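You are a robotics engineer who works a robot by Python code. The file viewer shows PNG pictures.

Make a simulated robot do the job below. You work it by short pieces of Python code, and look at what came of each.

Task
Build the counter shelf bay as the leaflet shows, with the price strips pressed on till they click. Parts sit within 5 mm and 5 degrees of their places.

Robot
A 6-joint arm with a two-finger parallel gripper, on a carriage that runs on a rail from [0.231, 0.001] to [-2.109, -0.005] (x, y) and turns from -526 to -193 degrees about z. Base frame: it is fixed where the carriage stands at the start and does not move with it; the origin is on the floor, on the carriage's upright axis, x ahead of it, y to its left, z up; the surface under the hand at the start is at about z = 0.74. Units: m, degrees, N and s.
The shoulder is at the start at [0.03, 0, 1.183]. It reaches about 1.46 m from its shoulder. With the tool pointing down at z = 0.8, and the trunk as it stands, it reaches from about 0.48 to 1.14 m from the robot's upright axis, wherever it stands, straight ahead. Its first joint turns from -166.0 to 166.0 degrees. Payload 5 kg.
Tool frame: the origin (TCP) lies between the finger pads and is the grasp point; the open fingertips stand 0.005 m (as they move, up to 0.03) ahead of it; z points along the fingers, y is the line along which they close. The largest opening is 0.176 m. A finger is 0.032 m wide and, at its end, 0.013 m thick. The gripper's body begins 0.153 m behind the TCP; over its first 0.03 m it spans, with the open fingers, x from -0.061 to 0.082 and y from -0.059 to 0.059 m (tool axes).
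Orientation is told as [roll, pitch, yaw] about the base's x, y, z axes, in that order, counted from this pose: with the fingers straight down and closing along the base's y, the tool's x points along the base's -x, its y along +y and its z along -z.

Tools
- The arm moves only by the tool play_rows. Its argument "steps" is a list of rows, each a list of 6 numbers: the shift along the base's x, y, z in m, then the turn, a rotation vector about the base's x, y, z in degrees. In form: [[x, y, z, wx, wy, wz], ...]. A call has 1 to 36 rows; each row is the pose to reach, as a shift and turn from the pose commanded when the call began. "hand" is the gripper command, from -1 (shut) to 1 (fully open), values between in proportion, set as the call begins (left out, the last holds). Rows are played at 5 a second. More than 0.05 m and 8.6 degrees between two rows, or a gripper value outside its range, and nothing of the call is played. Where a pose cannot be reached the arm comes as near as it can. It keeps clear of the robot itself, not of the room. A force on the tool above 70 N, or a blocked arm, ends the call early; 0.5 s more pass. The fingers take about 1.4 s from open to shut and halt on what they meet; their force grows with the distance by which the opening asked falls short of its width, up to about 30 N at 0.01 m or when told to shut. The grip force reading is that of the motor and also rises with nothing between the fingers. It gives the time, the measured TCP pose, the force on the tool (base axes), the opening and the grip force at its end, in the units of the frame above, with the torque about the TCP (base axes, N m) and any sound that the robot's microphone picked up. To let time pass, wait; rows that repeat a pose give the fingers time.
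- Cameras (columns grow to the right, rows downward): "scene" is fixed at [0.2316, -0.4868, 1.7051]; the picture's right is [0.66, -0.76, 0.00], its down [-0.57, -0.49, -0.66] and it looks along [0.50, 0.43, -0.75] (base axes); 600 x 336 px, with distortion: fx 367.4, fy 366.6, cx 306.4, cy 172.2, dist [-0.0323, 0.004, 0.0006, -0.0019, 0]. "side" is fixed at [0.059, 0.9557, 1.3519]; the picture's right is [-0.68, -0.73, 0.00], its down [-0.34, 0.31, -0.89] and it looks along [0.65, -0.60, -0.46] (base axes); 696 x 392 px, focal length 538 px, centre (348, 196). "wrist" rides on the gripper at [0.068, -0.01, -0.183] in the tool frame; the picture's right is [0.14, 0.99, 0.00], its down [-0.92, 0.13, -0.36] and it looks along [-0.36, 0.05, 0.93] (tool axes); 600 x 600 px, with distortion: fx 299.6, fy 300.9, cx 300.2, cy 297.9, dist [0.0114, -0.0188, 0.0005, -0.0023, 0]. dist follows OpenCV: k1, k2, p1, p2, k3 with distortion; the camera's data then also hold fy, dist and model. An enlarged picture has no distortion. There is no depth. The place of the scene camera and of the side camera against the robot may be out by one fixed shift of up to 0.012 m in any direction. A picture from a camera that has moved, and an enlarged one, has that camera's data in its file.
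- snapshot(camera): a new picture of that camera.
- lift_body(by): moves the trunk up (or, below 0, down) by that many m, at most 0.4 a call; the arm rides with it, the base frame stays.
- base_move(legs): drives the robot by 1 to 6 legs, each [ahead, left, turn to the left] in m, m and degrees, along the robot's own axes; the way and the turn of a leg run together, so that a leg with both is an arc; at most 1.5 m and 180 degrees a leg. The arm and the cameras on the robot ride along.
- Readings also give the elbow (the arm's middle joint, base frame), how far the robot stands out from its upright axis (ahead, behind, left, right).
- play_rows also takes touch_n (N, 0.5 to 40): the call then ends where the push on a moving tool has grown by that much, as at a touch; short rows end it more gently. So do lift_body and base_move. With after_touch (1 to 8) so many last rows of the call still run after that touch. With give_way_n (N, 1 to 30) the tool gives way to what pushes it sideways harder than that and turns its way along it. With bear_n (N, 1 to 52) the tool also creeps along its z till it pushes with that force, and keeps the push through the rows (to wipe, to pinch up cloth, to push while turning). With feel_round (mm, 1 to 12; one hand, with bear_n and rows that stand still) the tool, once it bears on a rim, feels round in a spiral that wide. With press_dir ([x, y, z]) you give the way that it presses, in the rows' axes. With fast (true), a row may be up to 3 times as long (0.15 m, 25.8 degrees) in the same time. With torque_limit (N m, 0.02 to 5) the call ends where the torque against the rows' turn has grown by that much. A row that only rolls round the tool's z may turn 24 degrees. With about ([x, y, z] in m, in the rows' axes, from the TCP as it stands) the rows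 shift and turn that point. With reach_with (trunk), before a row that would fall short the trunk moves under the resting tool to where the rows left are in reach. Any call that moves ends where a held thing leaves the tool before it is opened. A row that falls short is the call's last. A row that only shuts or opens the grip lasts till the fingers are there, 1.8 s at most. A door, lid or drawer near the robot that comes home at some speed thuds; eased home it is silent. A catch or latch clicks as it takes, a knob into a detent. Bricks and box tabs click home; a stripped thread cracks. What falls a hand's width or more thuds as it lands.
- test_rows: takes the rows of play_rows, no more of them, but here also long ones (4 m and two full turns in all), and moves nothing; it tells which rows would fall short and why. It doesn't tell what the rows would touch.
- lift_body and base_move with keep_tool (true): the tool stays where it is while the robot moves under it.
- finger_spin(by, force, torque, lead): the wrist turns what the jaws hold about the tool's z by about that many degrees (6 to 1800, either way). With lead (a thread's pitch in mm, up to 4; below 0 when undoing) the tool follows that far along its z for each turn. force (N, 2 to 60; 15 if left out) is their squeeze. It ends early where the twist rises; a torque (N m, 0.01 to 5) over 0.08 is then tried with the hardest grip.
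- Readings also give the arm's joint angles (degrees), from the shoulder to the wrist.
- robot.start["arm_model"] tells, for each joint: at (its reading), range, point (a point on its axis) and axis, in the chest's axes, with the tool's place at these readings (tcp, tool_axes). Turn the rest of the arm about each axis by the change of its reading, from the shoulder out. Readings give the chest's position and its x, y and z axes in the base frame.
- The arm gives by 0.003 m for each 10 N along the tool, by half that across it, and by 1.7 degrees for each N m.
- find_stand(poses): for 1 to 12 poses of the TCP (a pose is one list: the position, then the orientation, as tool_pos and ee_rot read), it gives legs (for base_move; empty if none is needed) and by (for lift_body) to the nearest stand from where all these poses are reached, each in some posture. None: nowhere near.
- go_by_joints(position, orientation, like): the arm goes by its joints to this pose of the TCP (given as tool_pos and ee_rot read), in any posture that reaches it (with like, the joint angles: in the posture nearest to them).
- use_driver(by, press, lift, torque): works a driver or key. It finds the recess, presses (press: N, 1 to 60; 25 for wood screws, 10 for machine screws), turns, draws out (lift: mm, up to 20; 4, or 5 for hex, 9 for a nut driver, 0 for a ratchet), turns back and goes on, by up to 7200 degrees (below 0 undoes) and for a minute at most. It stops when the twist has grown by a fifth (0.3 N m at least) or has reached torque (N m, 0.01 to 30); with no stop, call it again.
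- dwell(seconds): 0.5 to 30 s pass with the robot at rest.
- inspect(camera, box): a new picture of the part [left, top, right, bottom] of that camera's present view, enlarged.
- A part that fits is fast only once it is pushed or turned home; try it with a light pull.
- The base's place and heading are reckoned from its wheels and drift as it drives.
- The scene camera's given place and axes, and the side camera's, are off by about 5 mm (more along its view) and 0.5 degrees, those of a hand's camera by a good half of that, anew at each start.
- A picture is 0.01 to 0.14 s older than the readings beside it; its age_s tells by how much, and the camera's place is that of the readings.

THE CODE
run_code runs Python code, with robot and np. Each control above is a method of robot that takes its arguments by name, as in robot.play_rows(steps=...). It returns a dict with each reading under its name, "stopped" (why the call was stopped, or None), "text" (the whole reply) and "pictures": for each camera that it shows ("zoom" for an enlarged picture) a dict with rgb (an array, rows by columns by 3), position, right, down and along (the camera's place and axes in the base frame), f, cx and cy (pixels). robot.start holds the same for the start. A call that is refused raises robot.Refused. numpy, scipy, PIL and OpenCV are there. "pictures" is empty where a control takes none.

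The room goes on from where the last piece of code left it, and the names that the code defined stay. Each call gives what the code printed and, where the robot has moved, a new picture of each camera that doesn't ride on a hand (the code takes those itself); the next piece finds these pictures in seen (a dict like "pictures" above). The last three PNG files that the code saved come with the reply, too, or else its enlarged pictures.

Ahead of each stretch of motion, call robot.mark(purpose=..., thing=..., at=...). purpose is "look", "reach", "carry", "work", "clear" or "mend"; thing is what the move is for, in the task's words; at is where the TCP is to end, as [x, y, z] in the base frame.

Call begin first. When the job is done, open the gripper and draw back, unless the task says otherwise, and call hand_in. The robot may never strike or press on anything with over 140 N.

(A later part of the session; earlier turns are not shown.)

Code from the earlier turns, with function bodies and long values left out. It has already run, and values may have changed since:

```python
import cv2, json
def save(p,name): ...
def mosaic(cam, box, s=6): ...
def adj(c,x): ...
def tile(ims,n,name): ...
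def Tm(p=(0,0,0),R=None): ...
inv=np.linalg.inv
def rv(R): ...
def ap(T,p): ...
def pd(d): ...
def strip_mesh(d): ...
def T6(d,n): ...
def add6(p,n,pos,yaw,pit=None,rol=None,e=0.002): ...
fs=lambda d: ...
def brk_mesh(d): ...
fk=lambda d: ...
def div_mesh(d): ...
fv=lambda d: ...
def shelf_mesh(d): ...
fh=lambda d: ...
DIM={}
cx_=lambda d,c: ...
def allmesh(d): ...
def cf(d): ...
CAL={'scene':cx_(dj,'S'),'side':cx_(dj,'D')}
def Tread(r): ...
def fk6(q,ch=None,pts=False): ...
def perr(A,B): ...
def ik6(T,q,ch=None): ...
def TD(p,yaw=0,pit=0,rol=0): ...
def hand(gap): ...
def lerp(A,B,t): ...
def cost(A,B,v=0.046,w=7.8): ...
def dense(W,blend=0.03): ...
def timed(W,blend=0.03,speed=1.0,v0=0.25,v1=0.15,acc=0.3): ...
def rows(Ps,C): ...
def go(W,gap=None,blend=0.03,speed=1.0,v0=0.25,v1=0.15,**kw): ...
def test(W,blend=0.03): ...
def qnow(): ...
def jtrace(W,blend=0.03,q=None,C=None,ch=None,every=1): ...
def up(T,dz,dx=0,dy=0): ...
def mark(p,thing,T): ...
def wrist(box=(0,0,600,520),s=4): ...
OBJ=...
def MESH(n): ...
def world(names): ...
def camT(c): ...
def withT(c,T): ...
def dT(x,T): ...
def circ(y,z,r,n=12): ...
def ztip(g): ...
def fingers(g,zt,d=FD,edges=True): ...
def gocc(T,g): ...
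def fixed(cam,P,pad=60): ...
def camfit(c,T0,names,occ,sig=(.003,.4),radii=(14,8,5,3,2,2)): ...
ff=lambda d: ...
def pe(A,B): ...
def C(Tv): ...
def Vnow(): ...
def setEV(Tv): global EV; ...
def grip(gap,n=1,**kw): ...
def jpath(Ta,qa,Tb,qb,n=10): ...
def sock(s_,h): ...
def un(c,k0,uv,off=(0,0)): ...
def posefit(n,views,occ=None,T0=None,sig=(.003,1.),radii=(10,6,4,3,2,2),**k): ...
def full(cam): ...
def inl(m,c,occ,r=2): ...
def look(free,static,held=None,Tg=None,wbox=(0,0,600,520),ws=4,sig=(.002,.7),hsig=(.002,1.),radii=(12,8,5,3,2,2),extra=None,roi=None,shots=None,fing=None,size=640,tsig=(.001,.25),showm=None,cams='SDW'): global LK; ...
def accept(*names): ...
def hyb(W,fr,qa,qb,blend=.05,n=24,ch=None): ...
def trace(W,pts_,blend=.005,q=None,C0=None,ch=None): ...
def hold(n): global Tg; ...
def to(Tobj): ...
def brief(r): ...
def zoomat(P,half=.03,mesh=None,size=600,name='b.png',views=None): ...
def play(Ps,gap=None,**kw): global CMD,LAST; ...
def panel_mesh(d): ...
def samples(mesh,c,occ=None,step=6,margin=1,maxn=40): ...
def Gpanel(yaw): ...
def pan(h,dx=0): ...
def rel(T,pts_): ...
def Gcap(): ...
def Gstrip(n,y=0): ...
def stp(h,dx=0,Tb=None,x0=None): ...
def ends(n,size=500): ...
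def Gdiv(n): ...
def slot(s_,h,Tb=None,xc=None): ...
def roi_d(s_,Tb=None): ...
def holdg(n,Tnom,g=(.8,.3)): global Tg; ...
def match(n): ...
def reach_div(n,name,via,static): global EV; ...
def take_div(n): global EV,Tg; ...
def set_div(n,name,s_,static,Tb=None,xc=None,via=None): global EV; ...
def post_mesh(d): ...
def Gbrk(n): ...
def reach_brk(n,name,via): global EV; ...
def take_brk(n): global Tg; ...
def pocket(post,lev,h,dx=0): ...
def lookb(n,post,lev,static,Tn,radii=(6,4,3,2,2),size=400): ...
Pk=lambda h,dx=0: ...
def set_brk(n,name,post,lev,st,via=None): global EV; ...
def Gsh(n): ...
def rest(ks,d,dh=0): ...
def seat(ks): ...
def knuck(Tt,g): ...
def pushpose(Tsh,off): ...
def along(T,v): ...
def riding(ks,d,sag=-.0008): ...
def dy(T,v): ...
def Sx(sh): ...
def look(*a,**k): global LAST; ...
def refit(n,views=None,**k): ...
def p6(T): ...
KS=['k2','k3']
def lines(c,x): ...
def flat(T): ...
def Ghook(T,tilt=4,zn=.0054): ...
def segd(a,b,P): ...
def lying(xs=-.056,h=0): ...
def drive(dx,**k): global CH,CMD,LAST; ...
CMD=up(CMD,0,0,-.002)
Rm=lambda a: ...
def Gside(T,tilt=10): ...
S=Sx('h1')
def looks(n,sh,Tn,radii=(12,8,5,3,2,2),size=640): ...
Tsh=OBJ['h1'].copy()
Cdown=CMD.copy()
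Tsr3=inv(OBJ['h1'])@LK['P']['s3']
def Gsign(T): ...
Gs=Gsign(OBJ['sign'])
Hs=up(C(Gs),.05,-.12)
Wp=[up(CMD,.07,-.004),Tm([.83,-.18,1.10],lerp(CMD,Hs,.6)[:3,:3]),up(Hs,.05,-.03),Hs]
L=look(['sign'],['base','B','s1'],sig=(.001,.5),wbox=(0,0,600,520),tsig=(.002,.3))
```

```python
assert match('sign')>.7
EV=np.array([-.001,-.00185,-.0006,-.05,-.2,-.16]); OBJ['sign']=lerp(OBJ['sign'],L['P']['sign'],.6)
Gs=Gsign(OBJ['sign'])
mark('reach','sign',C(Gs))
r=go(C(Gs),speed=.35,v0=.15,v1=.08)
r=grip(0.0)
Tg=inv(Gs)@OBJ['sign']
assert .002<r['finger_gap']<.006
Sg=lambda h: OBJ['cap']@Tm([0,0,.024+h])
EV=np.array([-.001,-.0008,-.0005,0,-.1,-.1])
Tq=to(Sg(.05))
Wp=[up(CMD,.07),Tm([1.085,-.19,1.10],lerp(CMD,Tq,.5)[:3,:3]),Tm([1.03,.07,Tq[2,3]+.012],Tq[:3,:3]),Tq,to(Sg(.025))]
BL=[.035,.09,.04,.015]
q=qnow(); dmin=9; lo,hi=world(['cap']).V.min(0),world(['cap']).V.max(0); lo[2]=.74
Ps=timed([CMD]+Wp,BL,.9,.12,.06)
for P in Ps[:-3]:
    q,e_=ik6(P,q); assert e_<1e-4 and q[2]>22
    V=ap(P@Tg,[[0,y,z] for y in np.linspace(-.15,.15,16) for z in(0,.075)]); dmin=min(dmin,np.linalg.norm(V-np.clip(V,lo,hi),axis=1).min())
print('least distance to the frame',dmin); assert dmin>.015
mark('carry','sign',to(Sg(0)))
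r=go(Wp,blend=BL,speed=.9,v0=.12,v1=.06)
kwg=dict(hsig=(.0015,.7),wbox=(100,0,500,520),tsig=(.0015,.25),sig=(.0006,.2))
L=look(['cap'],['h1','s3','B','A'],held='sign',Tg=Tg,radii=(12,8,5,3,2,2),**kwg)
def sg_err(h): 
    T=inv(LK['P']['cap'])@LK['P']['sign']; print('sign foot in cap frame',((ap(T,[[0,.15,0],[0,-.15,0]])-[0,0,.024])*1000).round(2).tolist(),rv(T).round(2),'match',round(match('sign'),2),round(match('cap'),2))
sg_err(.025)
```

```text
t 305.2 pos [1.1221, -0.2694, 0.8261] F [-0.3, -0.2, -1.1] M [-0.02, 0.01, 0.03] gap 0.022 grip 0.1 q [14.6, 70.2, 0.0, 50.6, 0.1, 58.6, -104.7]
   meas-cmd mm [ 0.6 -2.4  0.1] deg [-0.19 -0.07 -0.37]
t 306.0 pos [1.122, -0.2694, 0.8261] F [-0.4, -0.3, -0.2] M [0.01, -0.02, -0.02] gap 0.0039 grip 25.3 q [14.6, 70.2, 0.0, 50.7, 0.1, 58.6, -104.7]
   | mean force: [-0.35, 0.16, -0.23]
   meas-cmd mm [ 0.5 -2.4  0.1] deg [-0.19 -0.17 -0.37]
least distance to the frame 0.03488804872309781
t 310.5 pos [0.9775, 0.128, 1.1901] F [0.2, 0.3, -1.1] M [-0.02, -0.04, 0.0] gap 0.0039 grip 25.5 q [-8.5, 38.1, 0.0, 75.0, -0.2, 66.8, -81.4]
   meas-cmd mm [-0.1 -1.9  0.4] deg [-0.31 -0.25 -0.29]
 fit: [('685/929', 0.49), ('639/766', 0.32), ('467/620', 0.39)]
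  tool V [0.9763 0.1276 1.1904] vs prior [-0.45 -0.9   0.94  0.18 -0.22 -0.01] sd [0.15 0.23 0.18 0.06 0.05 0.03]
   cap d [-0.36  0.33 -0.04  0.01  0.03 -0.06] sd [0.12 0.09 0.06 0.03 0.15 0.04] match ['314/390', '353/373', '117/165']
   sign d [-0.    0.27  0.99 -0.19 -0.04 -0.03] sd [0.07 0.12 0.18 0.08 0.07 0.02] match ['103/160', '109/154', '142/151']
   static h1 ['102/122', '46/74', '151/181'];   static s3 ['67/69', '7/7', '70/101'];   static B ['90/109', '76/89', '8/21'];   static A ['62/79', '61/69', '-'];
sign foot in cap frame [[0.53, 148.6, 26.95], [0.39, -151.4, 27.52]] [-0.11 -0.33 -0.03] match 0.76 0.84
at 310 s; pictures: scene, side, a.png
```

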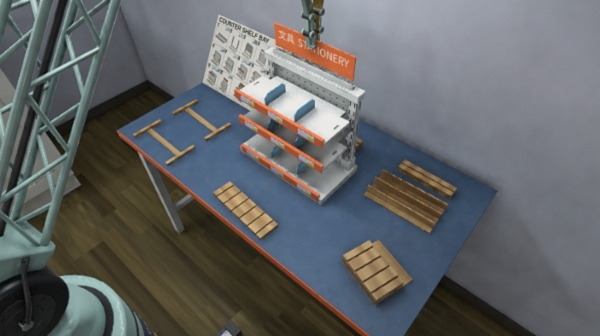

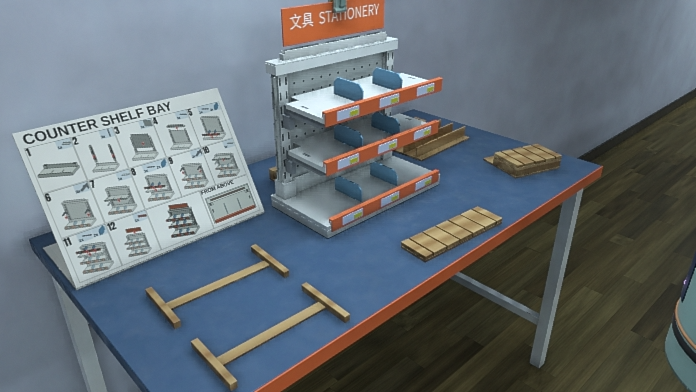

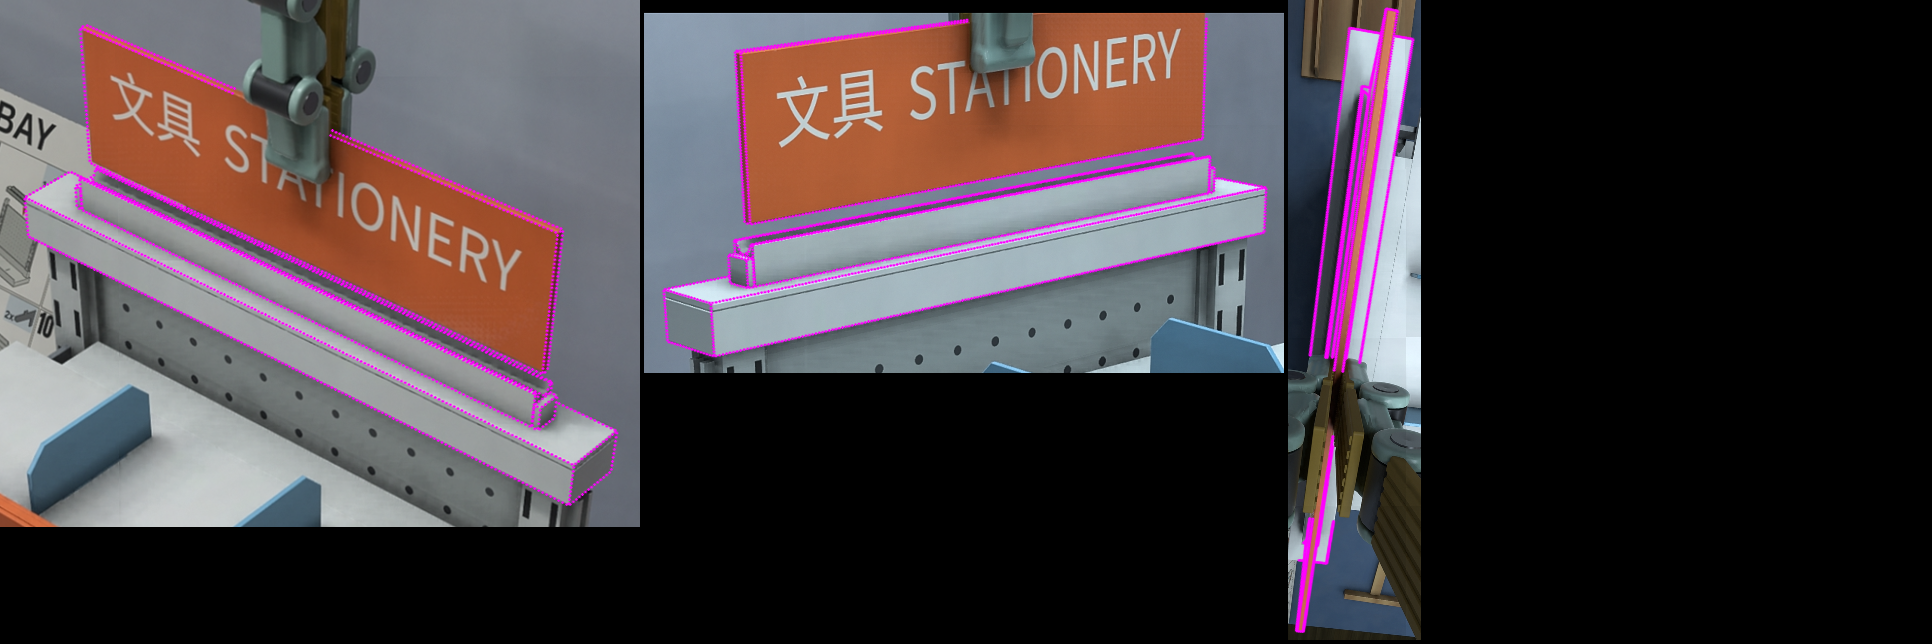

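```python
OBJ['cap']=L['P']['cap']; holdg('sign',Sg(.025),(.8,.5))
r=go([to(Sg(.0155))],speed=.1,v0=.05,v1=.03)
L=look(['cap'],['h1','s3','B','A'],held='sign',Tg=Tg,radii=(6,4,3,2,2),size=400,**kwg); sg_err(.0155)
OBJ['cap']=L['P']['cap']; e_=pe(Sg(.0155),L['P']['sign']); assert np.abs(e_[:2]).max()<1.6
holdg('sign',Sg(.0155),(.8,.3))
r=go([to(Sg(.0135)),to(Sg(-.003))],blend=.0005,speed=.08,v0=.02,v1=.04,touch_n=5)
L=look(['cap'],['h1','s3','B','A'],held='sign',Tg=Tg,radii=(8,6,4,3,2,2),**kwg); sg_err(0)
```

```text
EV [-1.23 -2.28  0.7   0.09 -0.36 -0.16]
t 311.3 pos [0.9773, 0.129, 1.1786] F [-0.5, 0.8, -0.7] M [0.01, 0.0, 0.02] gap 0.0039 grip 25.5 q [-8.6, 38.4, 0.0, 75.9, -0.3, 65.6, -81.3]
   meas-cmd mm [-0.1 -2.   0.6] deg [-0.36 -0.42 -0.3 ]
 fit: [('631/766', 0.47), ('517/679', 0.32), ('523/691', 0.4)]
  tool V [0.9763 0.1285 1.1783] vs prior [-0.16  0.01 -0.4   0.12  0.05 -0.04] sd [0.16 0.23 0.16 0.06 0.05 0.03]
   cap d [-0.06  0.04  0.05  0.01 -0.14  0.06] sd [0.12 0.08 0.06 0.03 0.14 0.03] match ['252/270', '275/295', '187/228']
   sign d [ 0.06 -0.35 -0.19 -0.22 -0.19 -0.02] sd [0.08 0.13 0.17 0.08 0.08 0.02] match ['98/117', '77/145', '123/151']
   static h1 ['104/122', '46/74', '168/191'];   static s3 ['67/69', '7/7', '68/102'];   static B ['92/109', '76/89', '4/19'];   static A ['60/79', '61/69', '-'];
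sign foot in cap frame [[0.69, 149.45, 14.2], [-0.13, -150.54, 15.46]] [-0.24 -0.01 -0.16] match 0.72 0.9
EV [-1.11 -2.41  0.26  0.07 -0.32 -0.24]
t 313.1 pos [0.9761, 0.1291, 1.1632] F [0.0, 0.8, 0.0] M [0.08, -0.01, 0.03] gap 0.0039 grip 25.7 q [-8.6, 38.9, 0.0, 77.0, -0.1, 64.1, -81.4]
   | stopped in row 5: the force on the tool changed by as much as was asked; the commanded pose now lies on the row's line, as far along as the tool got
   meas-cmd mm [-1.1 -2.2 -0. ] deg [-0.34 -0.42 -0.35]
 fit: [('616/757', 0.41), ('518/666', 0.37), ('530/706', 0.37)]
  tool V [0.9761 0.1285 1.1632] vs prior [ 0.12 -0.17 -0.19  0.25  0.04  0.02] sd [0.15 0.25 0.15 0.07 0.06 0.03]
   cap d [ 0.16 -0.04  0.01  0.02 -0.12  0.01] sd [0.12 0.09 0.06 0.03 0.14 0.03] match ['244/271', '272/295', '218/254']
   sign d [ 0.02  0.15 -0.16 -0.18  0.11 -0.07] sd [0.1  0.22 0.16 0.09 0.09 0.02] match ['93/107', '81/131', '117/134']
   static h1 ['102/122', '46/74', '179/200'];   static s3 ['67/69', '5/7', '62/100'];   static B ['92/109', '76/89', '4/20'];   static A ['59/79', '58/69', '-'];
sign foot in cap frame [[0.18, 150.03, -0.6], [-0.27, -149.97, -0.24]] [-0.07  0.25 -0.09] match 0.78 0.9
at 313 s; pictures: scene, side, a.png
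```

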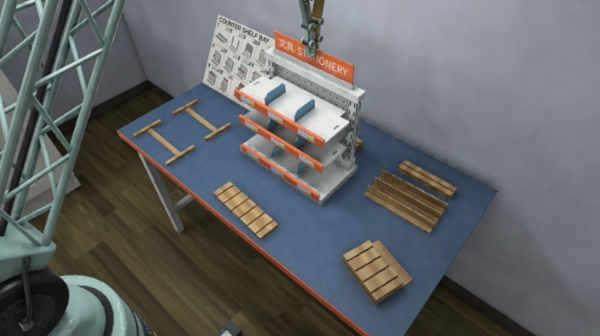

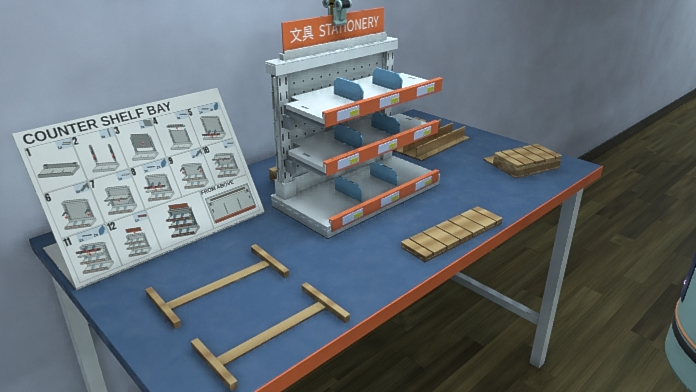

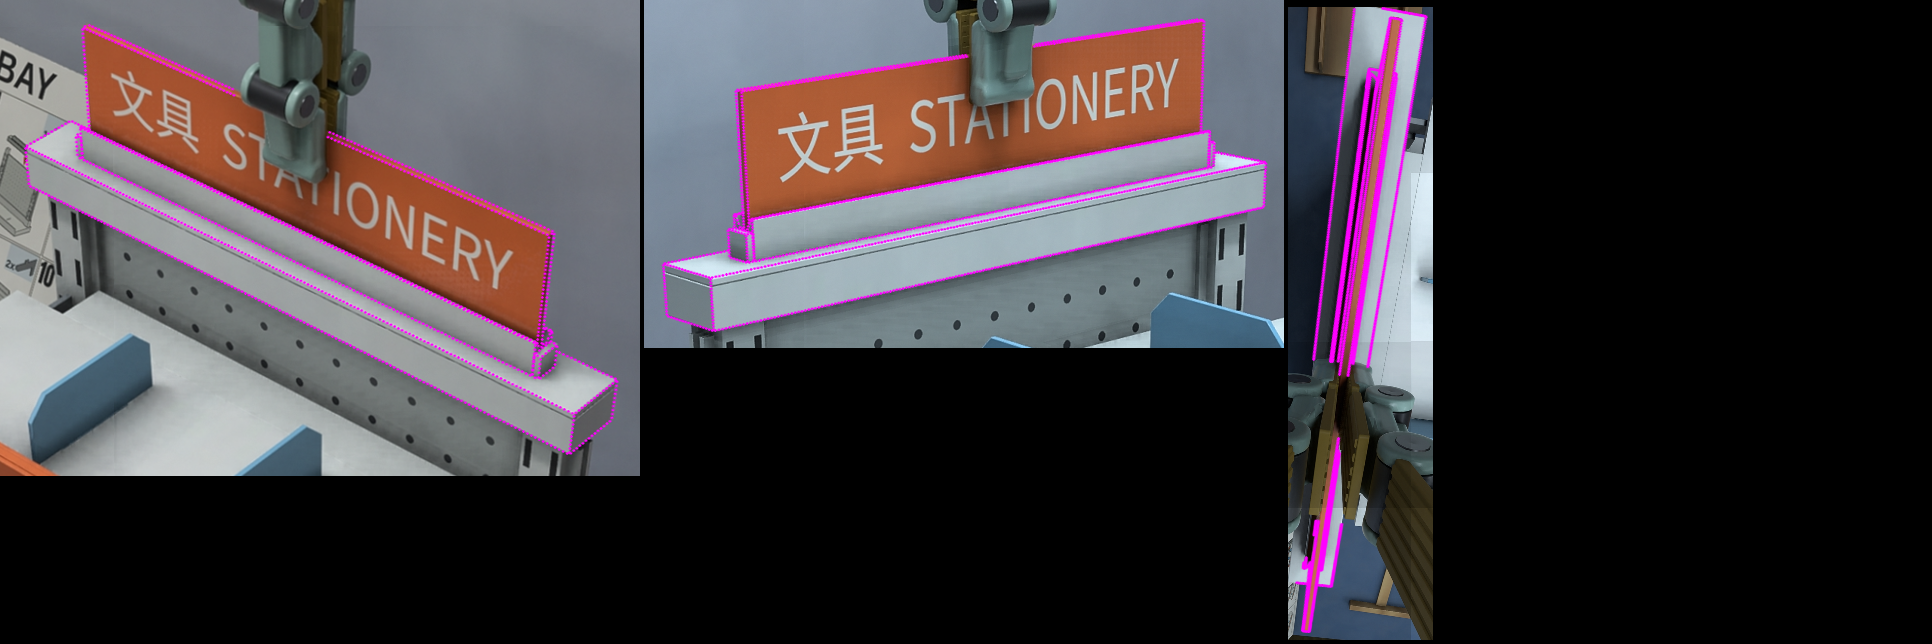

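```python
OBJ['sign']=L['P']['sign']; OBJ['cap']=L['P']['cap']
Tend=up(CMD,.11,-.19)
mark('clear','sign',Tend)
grip(.024)
r=go([up(CMD,.07),Tend],gap=.08,blend=.035,speed=.8,v0=.2)
cS=full('scene'); cD=adj(mosaic('side',[200,0,500,260]),CAL['side'])
names=['base','A','B','panel','cap','s1','v0','v5','k0','k1','h0','s2','v1','v4','k2','k3','h1','s3','v2','v3','sign']
cS=fixed('scene',world(names).V,40); cD=fixed('side',world(names).V,40)
import io,contextlib
B=OBJ['base']
NEW={}
for n in names:
    occ=world([m for m in names if m!=n])
    with contextlib.redirect_stdout(io.StringIO()):
        NEW[n]=posefit(n,[cS,cD],occ,radii=(6,4,3,2,2),sig=(.002,.7))
    print(n,'moved since set',pe(OBJ[n],NEW[n]),'in bay',p6(inv(B)@NEW[n]),[inl(MESH(n).T(NEW[n]),c,occ+MESH(n).T(NEW[n])) for c in(cS,cD)])
for c,f in((cS,'a.png'),(cD,'b.png')):
    k=1300/max(c['rgb'].shape[:2]); save(cv2.resize(c['rgb'],None,fx=k,fy=k,interpolation=cv2.INTER_AREA),f)
z=robot.inspect(camera='side',box=[60,150,270,280])['pictures']['zoom']['rgb']; save(cv2.resize(z,None,fx=1.6,fy=1.6,interpolation=cv2.INTER_CUBIC),'c.png')
```

```text
t 313.7 pos [0.9761, 0.1291, 1.1631] F [0.2, -0.5, -0.1] M [0.01, -0.01, 0.01] gap 0.0238 grip 0.2 q [-8.6, 38.9, 0.0, 77.0, -0.1, 64.1, -81.4]
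   | mean force: [-0.06, -0.14, 0.21]
   meas-cmd mm [-1.1 -2.2 -0.1] deg [-0.34 -0.42 -0.35]
t 316.3 pos [0.7867, 0.1293, 1.2732] F [0.3, 0.3, -0.4] M [-0.01, 0.04, -0.02] gap 0.08 grip 0.1 q [-10.7, 19.5, 0.0, 97.5, 0.1, 63.0, -79.3]
   meas-cmd mm [-0.5 -2.  -0. ] deg [-0.04 -0.32 -0.35]
base moved since set [ 0.09  0.08  0.26  0.   -0.1   0.  ] in bay [0.0001, 0.0001, 0.0003, 0.0, -0.1, 0.0] ['189/200', '311/345']
A moved since set [-0.53  0.47  0.02  0.09  0.06  0.15] in bay [-0.0005, 0.1658, 0.0002, 0.13, -0.28, 0.26] ['59/75', '484/532']
B moved since set [ 0.11 -0.07  0.17 -0.03 -0.1  -0.06] in bay [0.0001, -0.165, 0.0001, 0.03, -0.41, -0.06] ['334/420', '92/96']
panel moved since set [ 0.48  0.03  0.07  0.01 -0.19  0.01] in bay [0.0005, 0.0, 0.0405, 0.02, -0.54, -0.17] ['34/34', '71/71']
cap moved since set [ 0.07 -0.23 -0.03 -0.04  0.   -0.04] in bay [-0.0013, 0.0005, 0.2902, 0.01, -0.19, -0.0] ['260/271', '274/295']
s1 moved since set [-0.14  0.12  0.07  0.03 -0.37  0.04] in bay [-0.1788, -0.0001, 0.0142, 0.05, -0.98, 0.02] ['214/216', '264/268']
v0 moved since set [ 0.06 -0.26 -0.32 -0.24  0.27 -0.24] in bay [-0.1002, 0.0594, -0.0, -0.26, 0.01, -0.0] ['20/24', '75/76']
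v5 moved since set [ 0.15 -0.04 -0.4  -0.25  0.31 -0.29] in bay [-0.1002, -0.0599, -0.0001, -0.14, 0.04, -0.23] ['22/24', '73/76']
k0 moved since set [-0.48 -0.32 -0.21 -0.07 -0.37  0.08] in bay [-0.0134, 0.1651, 0.1201, -0.62, -1.08, 0.09] ['-', '33/38']
k1 moved since set [-0.18  0.14 -0.02  0.    0.   -0.  ] in bay [-0.0131, -0.1649, 0.1201, 0.1, -0.76, -0.05] ['6/11', '2/2']
h0 moved since set [-0.16 -0.12 -0.16 -0.   -0.03 -0.01] in bay [-0.0832, 0.0007, 0.129, 0.0, -1.08, 0.07] ['77/104', '191/201']
s2 moved since set [-0.21 -0.05 -0.34  0.02 -0.35 -0.01] in bay [-0.1662, 0.0006, 0.1413, 0.02, -2.24, 0.03] ['221/224', '262/275']
v1 moved since set [-0.04 -0.12  0.1  -0.03  0.05 -0.41] in bay [-0.1012, 0.0604, 0.1285, 0.16, -0.86, -0.48] ['17/21', '64/67']
v4 moved since set [-0.1  -0.53 -0.26 -0.11 -0.06 -0.43] in bay [-0.1012, -0.0598, 0.1282, 0.09, -0.9, -0.42] ['15/21', '62/66']
k2 moved since set [-0.55 -0.11  0.09 -0.06 -0.46  0.01] in bay [-0.0146, 0.1655, 0.2253, -0.56, -1.25, -0.08] ['8/8', '30/37']
k3 moved since set [-0.02 -0.02  0.65  0.5   0.2  -0.2 ] in bay [-0.0139, -0.1651, 0.2257, 0.68, -0.66, -0.28] ['34/38', '8/10']
h1 moved since set [ 0.15 -0.14 -0.05 -0.   -0.02 -0.  ] in bay [-0.084, 0.0009, 0.234, 0.02, -1.1, -0.16] ['176/181', '192/192']
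s3 moved since set [-0.01 -0.1  -0.19 -0.02 -0.39 -0.01] in bay [-0.1671, 0.0008, 0.2463, 0.04, -2.24, -0.09] ['220/234', '271/285']
v2 moved since set [-0.22  0.47 -0.   -0.24 -0.16 -0.09] in bay [-0.1017, 0.0611, 0.2335, -0.13, -1.22, 0.05] ['58/61', '61/74']
v3 moved since set [-0.22  0.54  0.   -0.17 -0.09 -0.07] in bay [-0.1019, -0.0592, 0.2335, -0.19, -1.21, 0.05] ['59/60', '63/73']
sign moved since set [-0.88  0.47  0.25  0.05  0.03  0.18] in bay [-0.0023, 0.0012, 0.314, 0.02, 0.1, 0.14] ['103/122', '92/144']
at 316 s; pictures: scene, side, a.png, b.png, c.png
```

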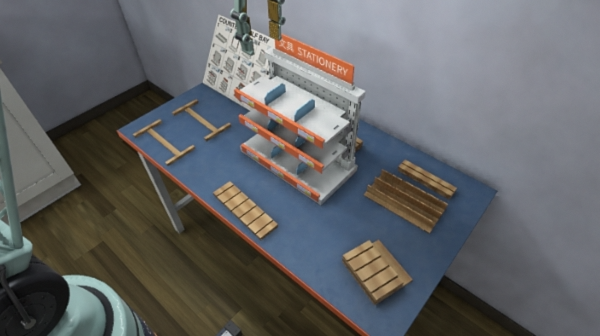

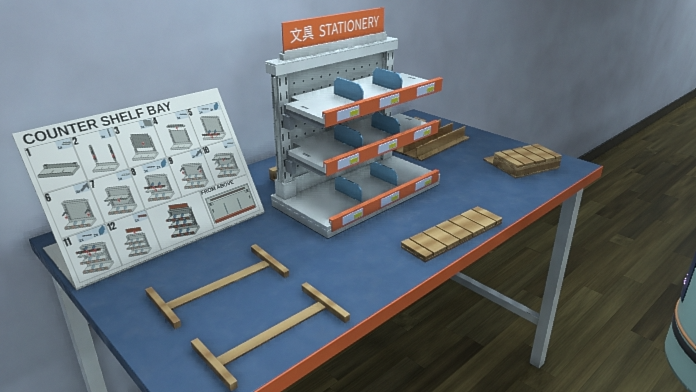

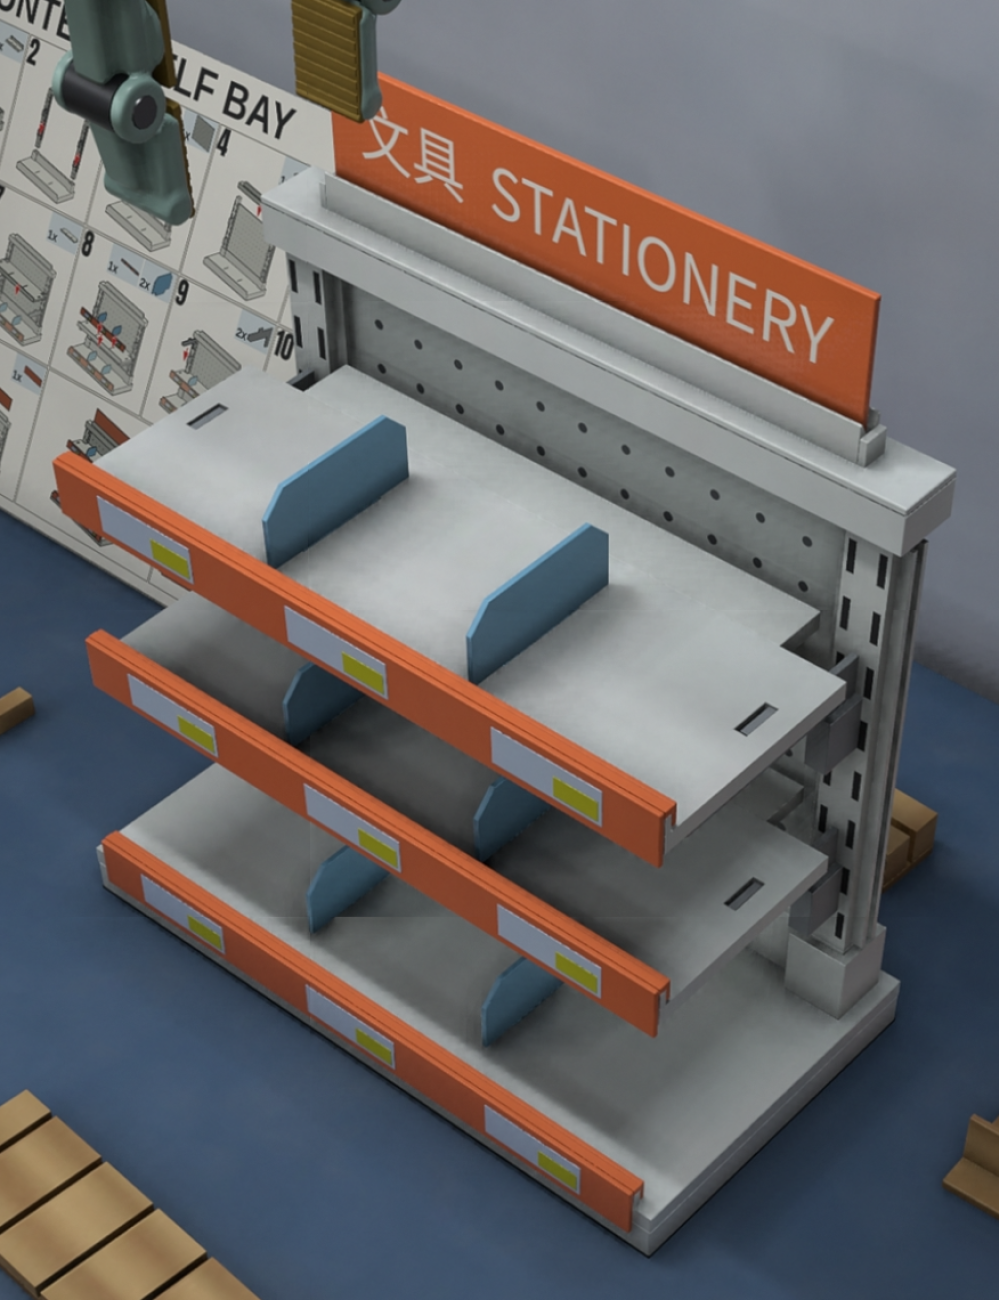

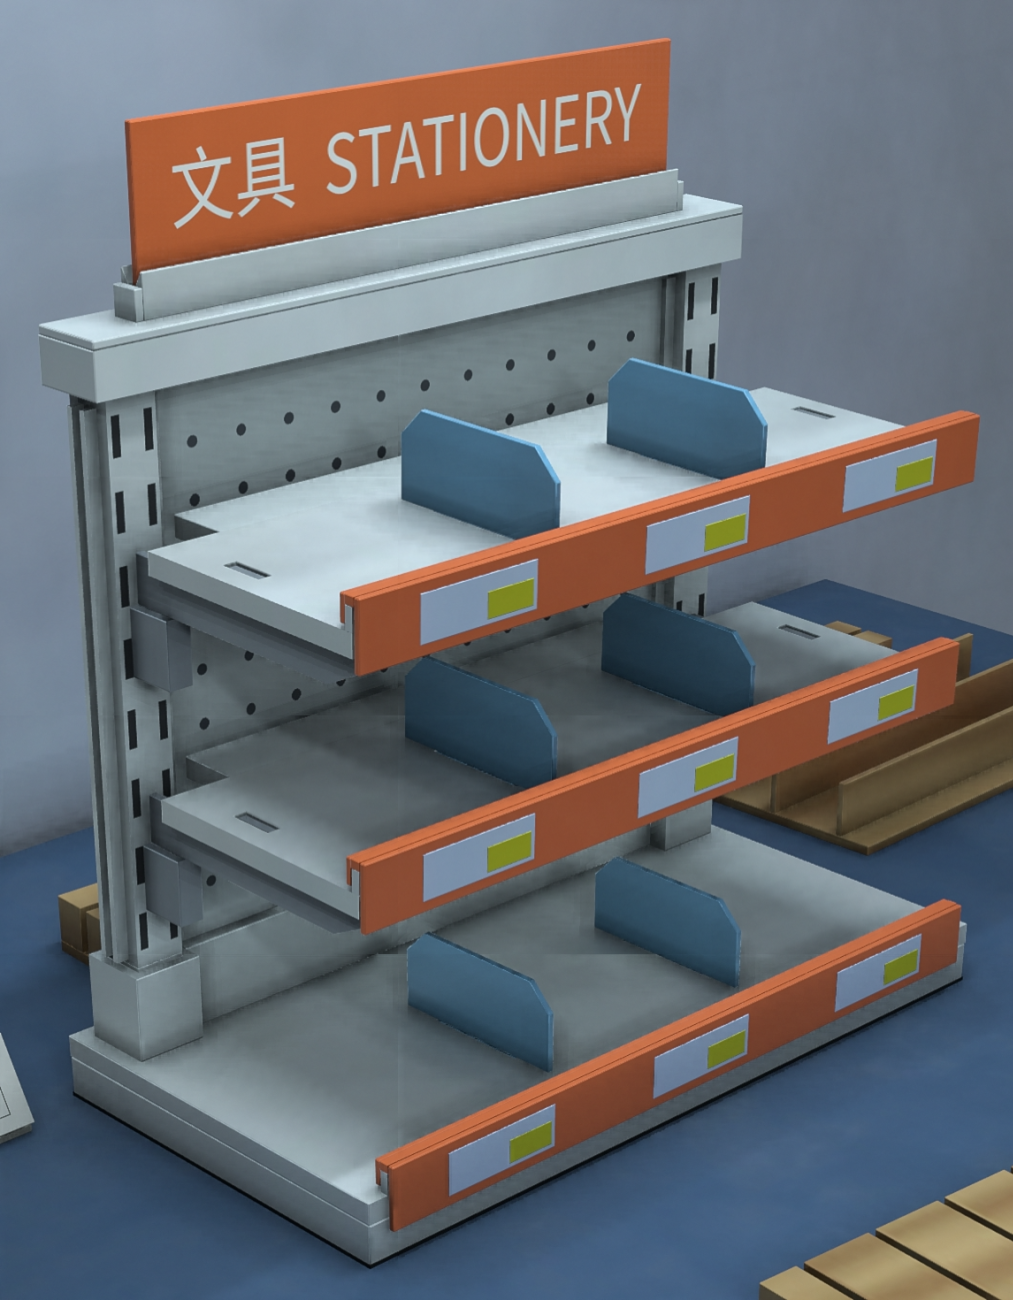

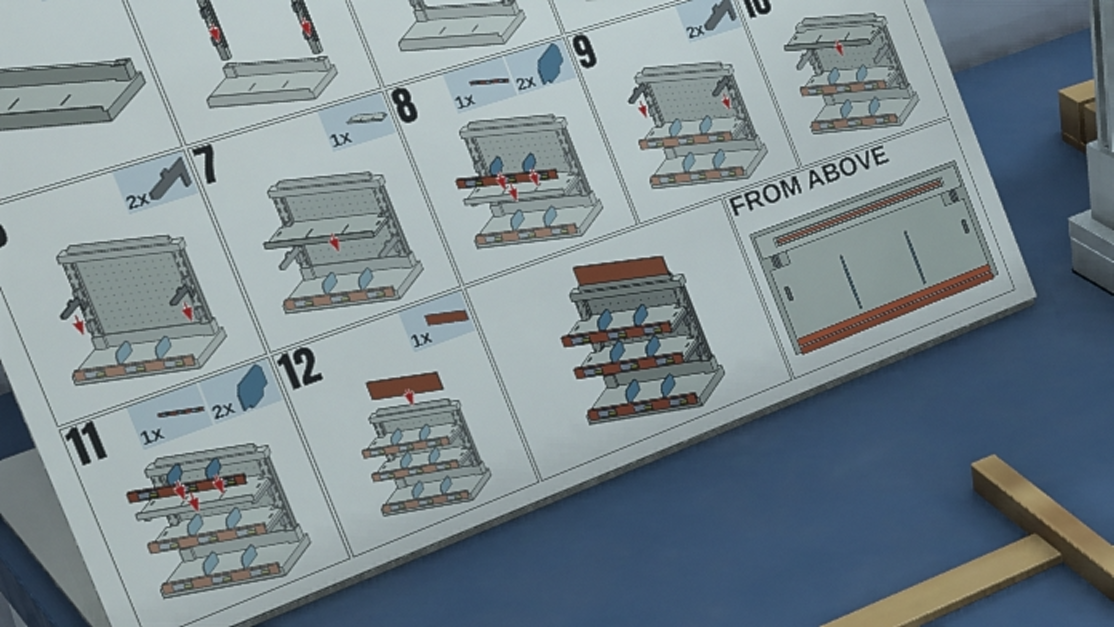

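```python
ims=[]
for cam in('scene','side'):
    a=robot.start['pictures'][cam]['rgb']; b=robot.snapshot(camera=cam)['pictures'][cam]['rgb']
    k=950/a.shape[1]
    ims+=[cv2.resize(a,None,fx=k,fy=k,interpolation=cv2.INTER_CUBIC),cv2.resize(cv2.addWeighted(a,.5,b,.5,0),None,fx=k,fy=k,interpolation=cv2.INTER_CUBIC)]
tile(ims,2,'a.png')
```

```text
at 316 s; pictures: a.png
```

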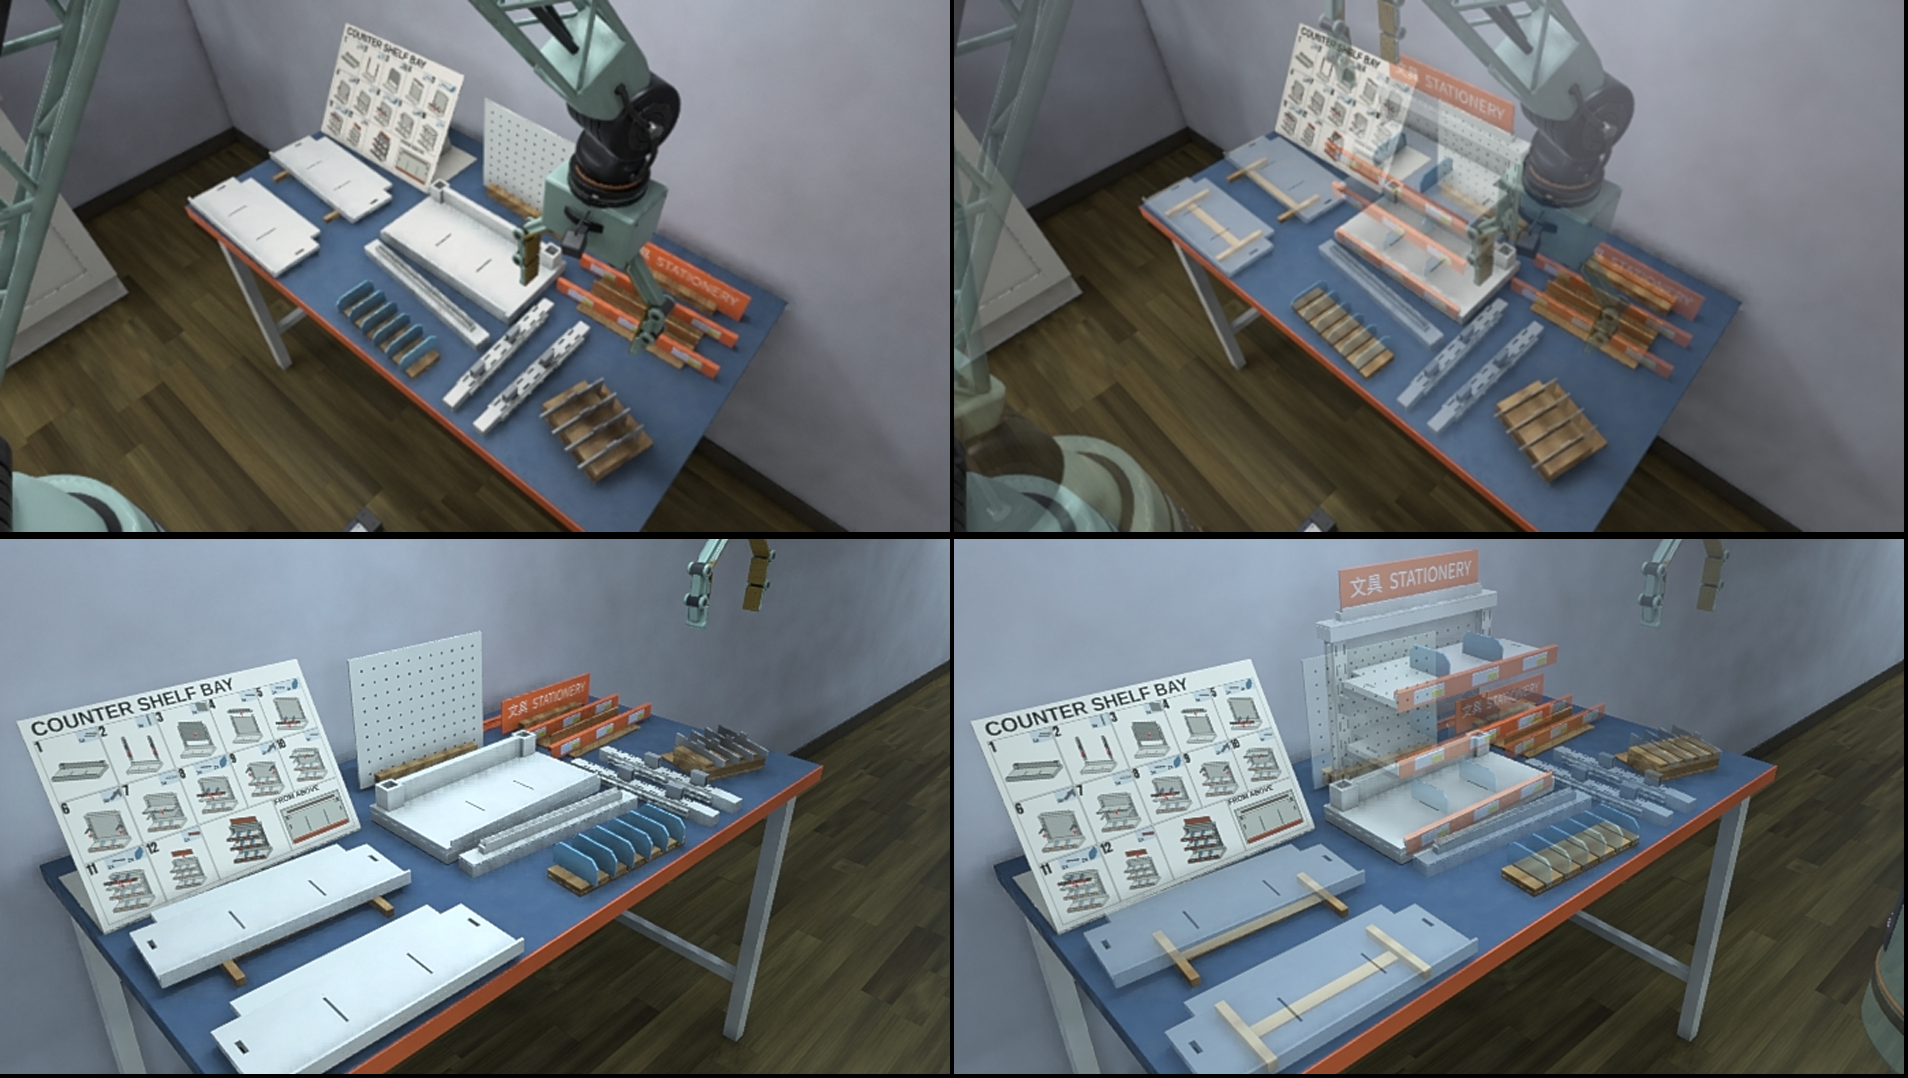

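Request:
hand_in()

```text
Handed in.
```

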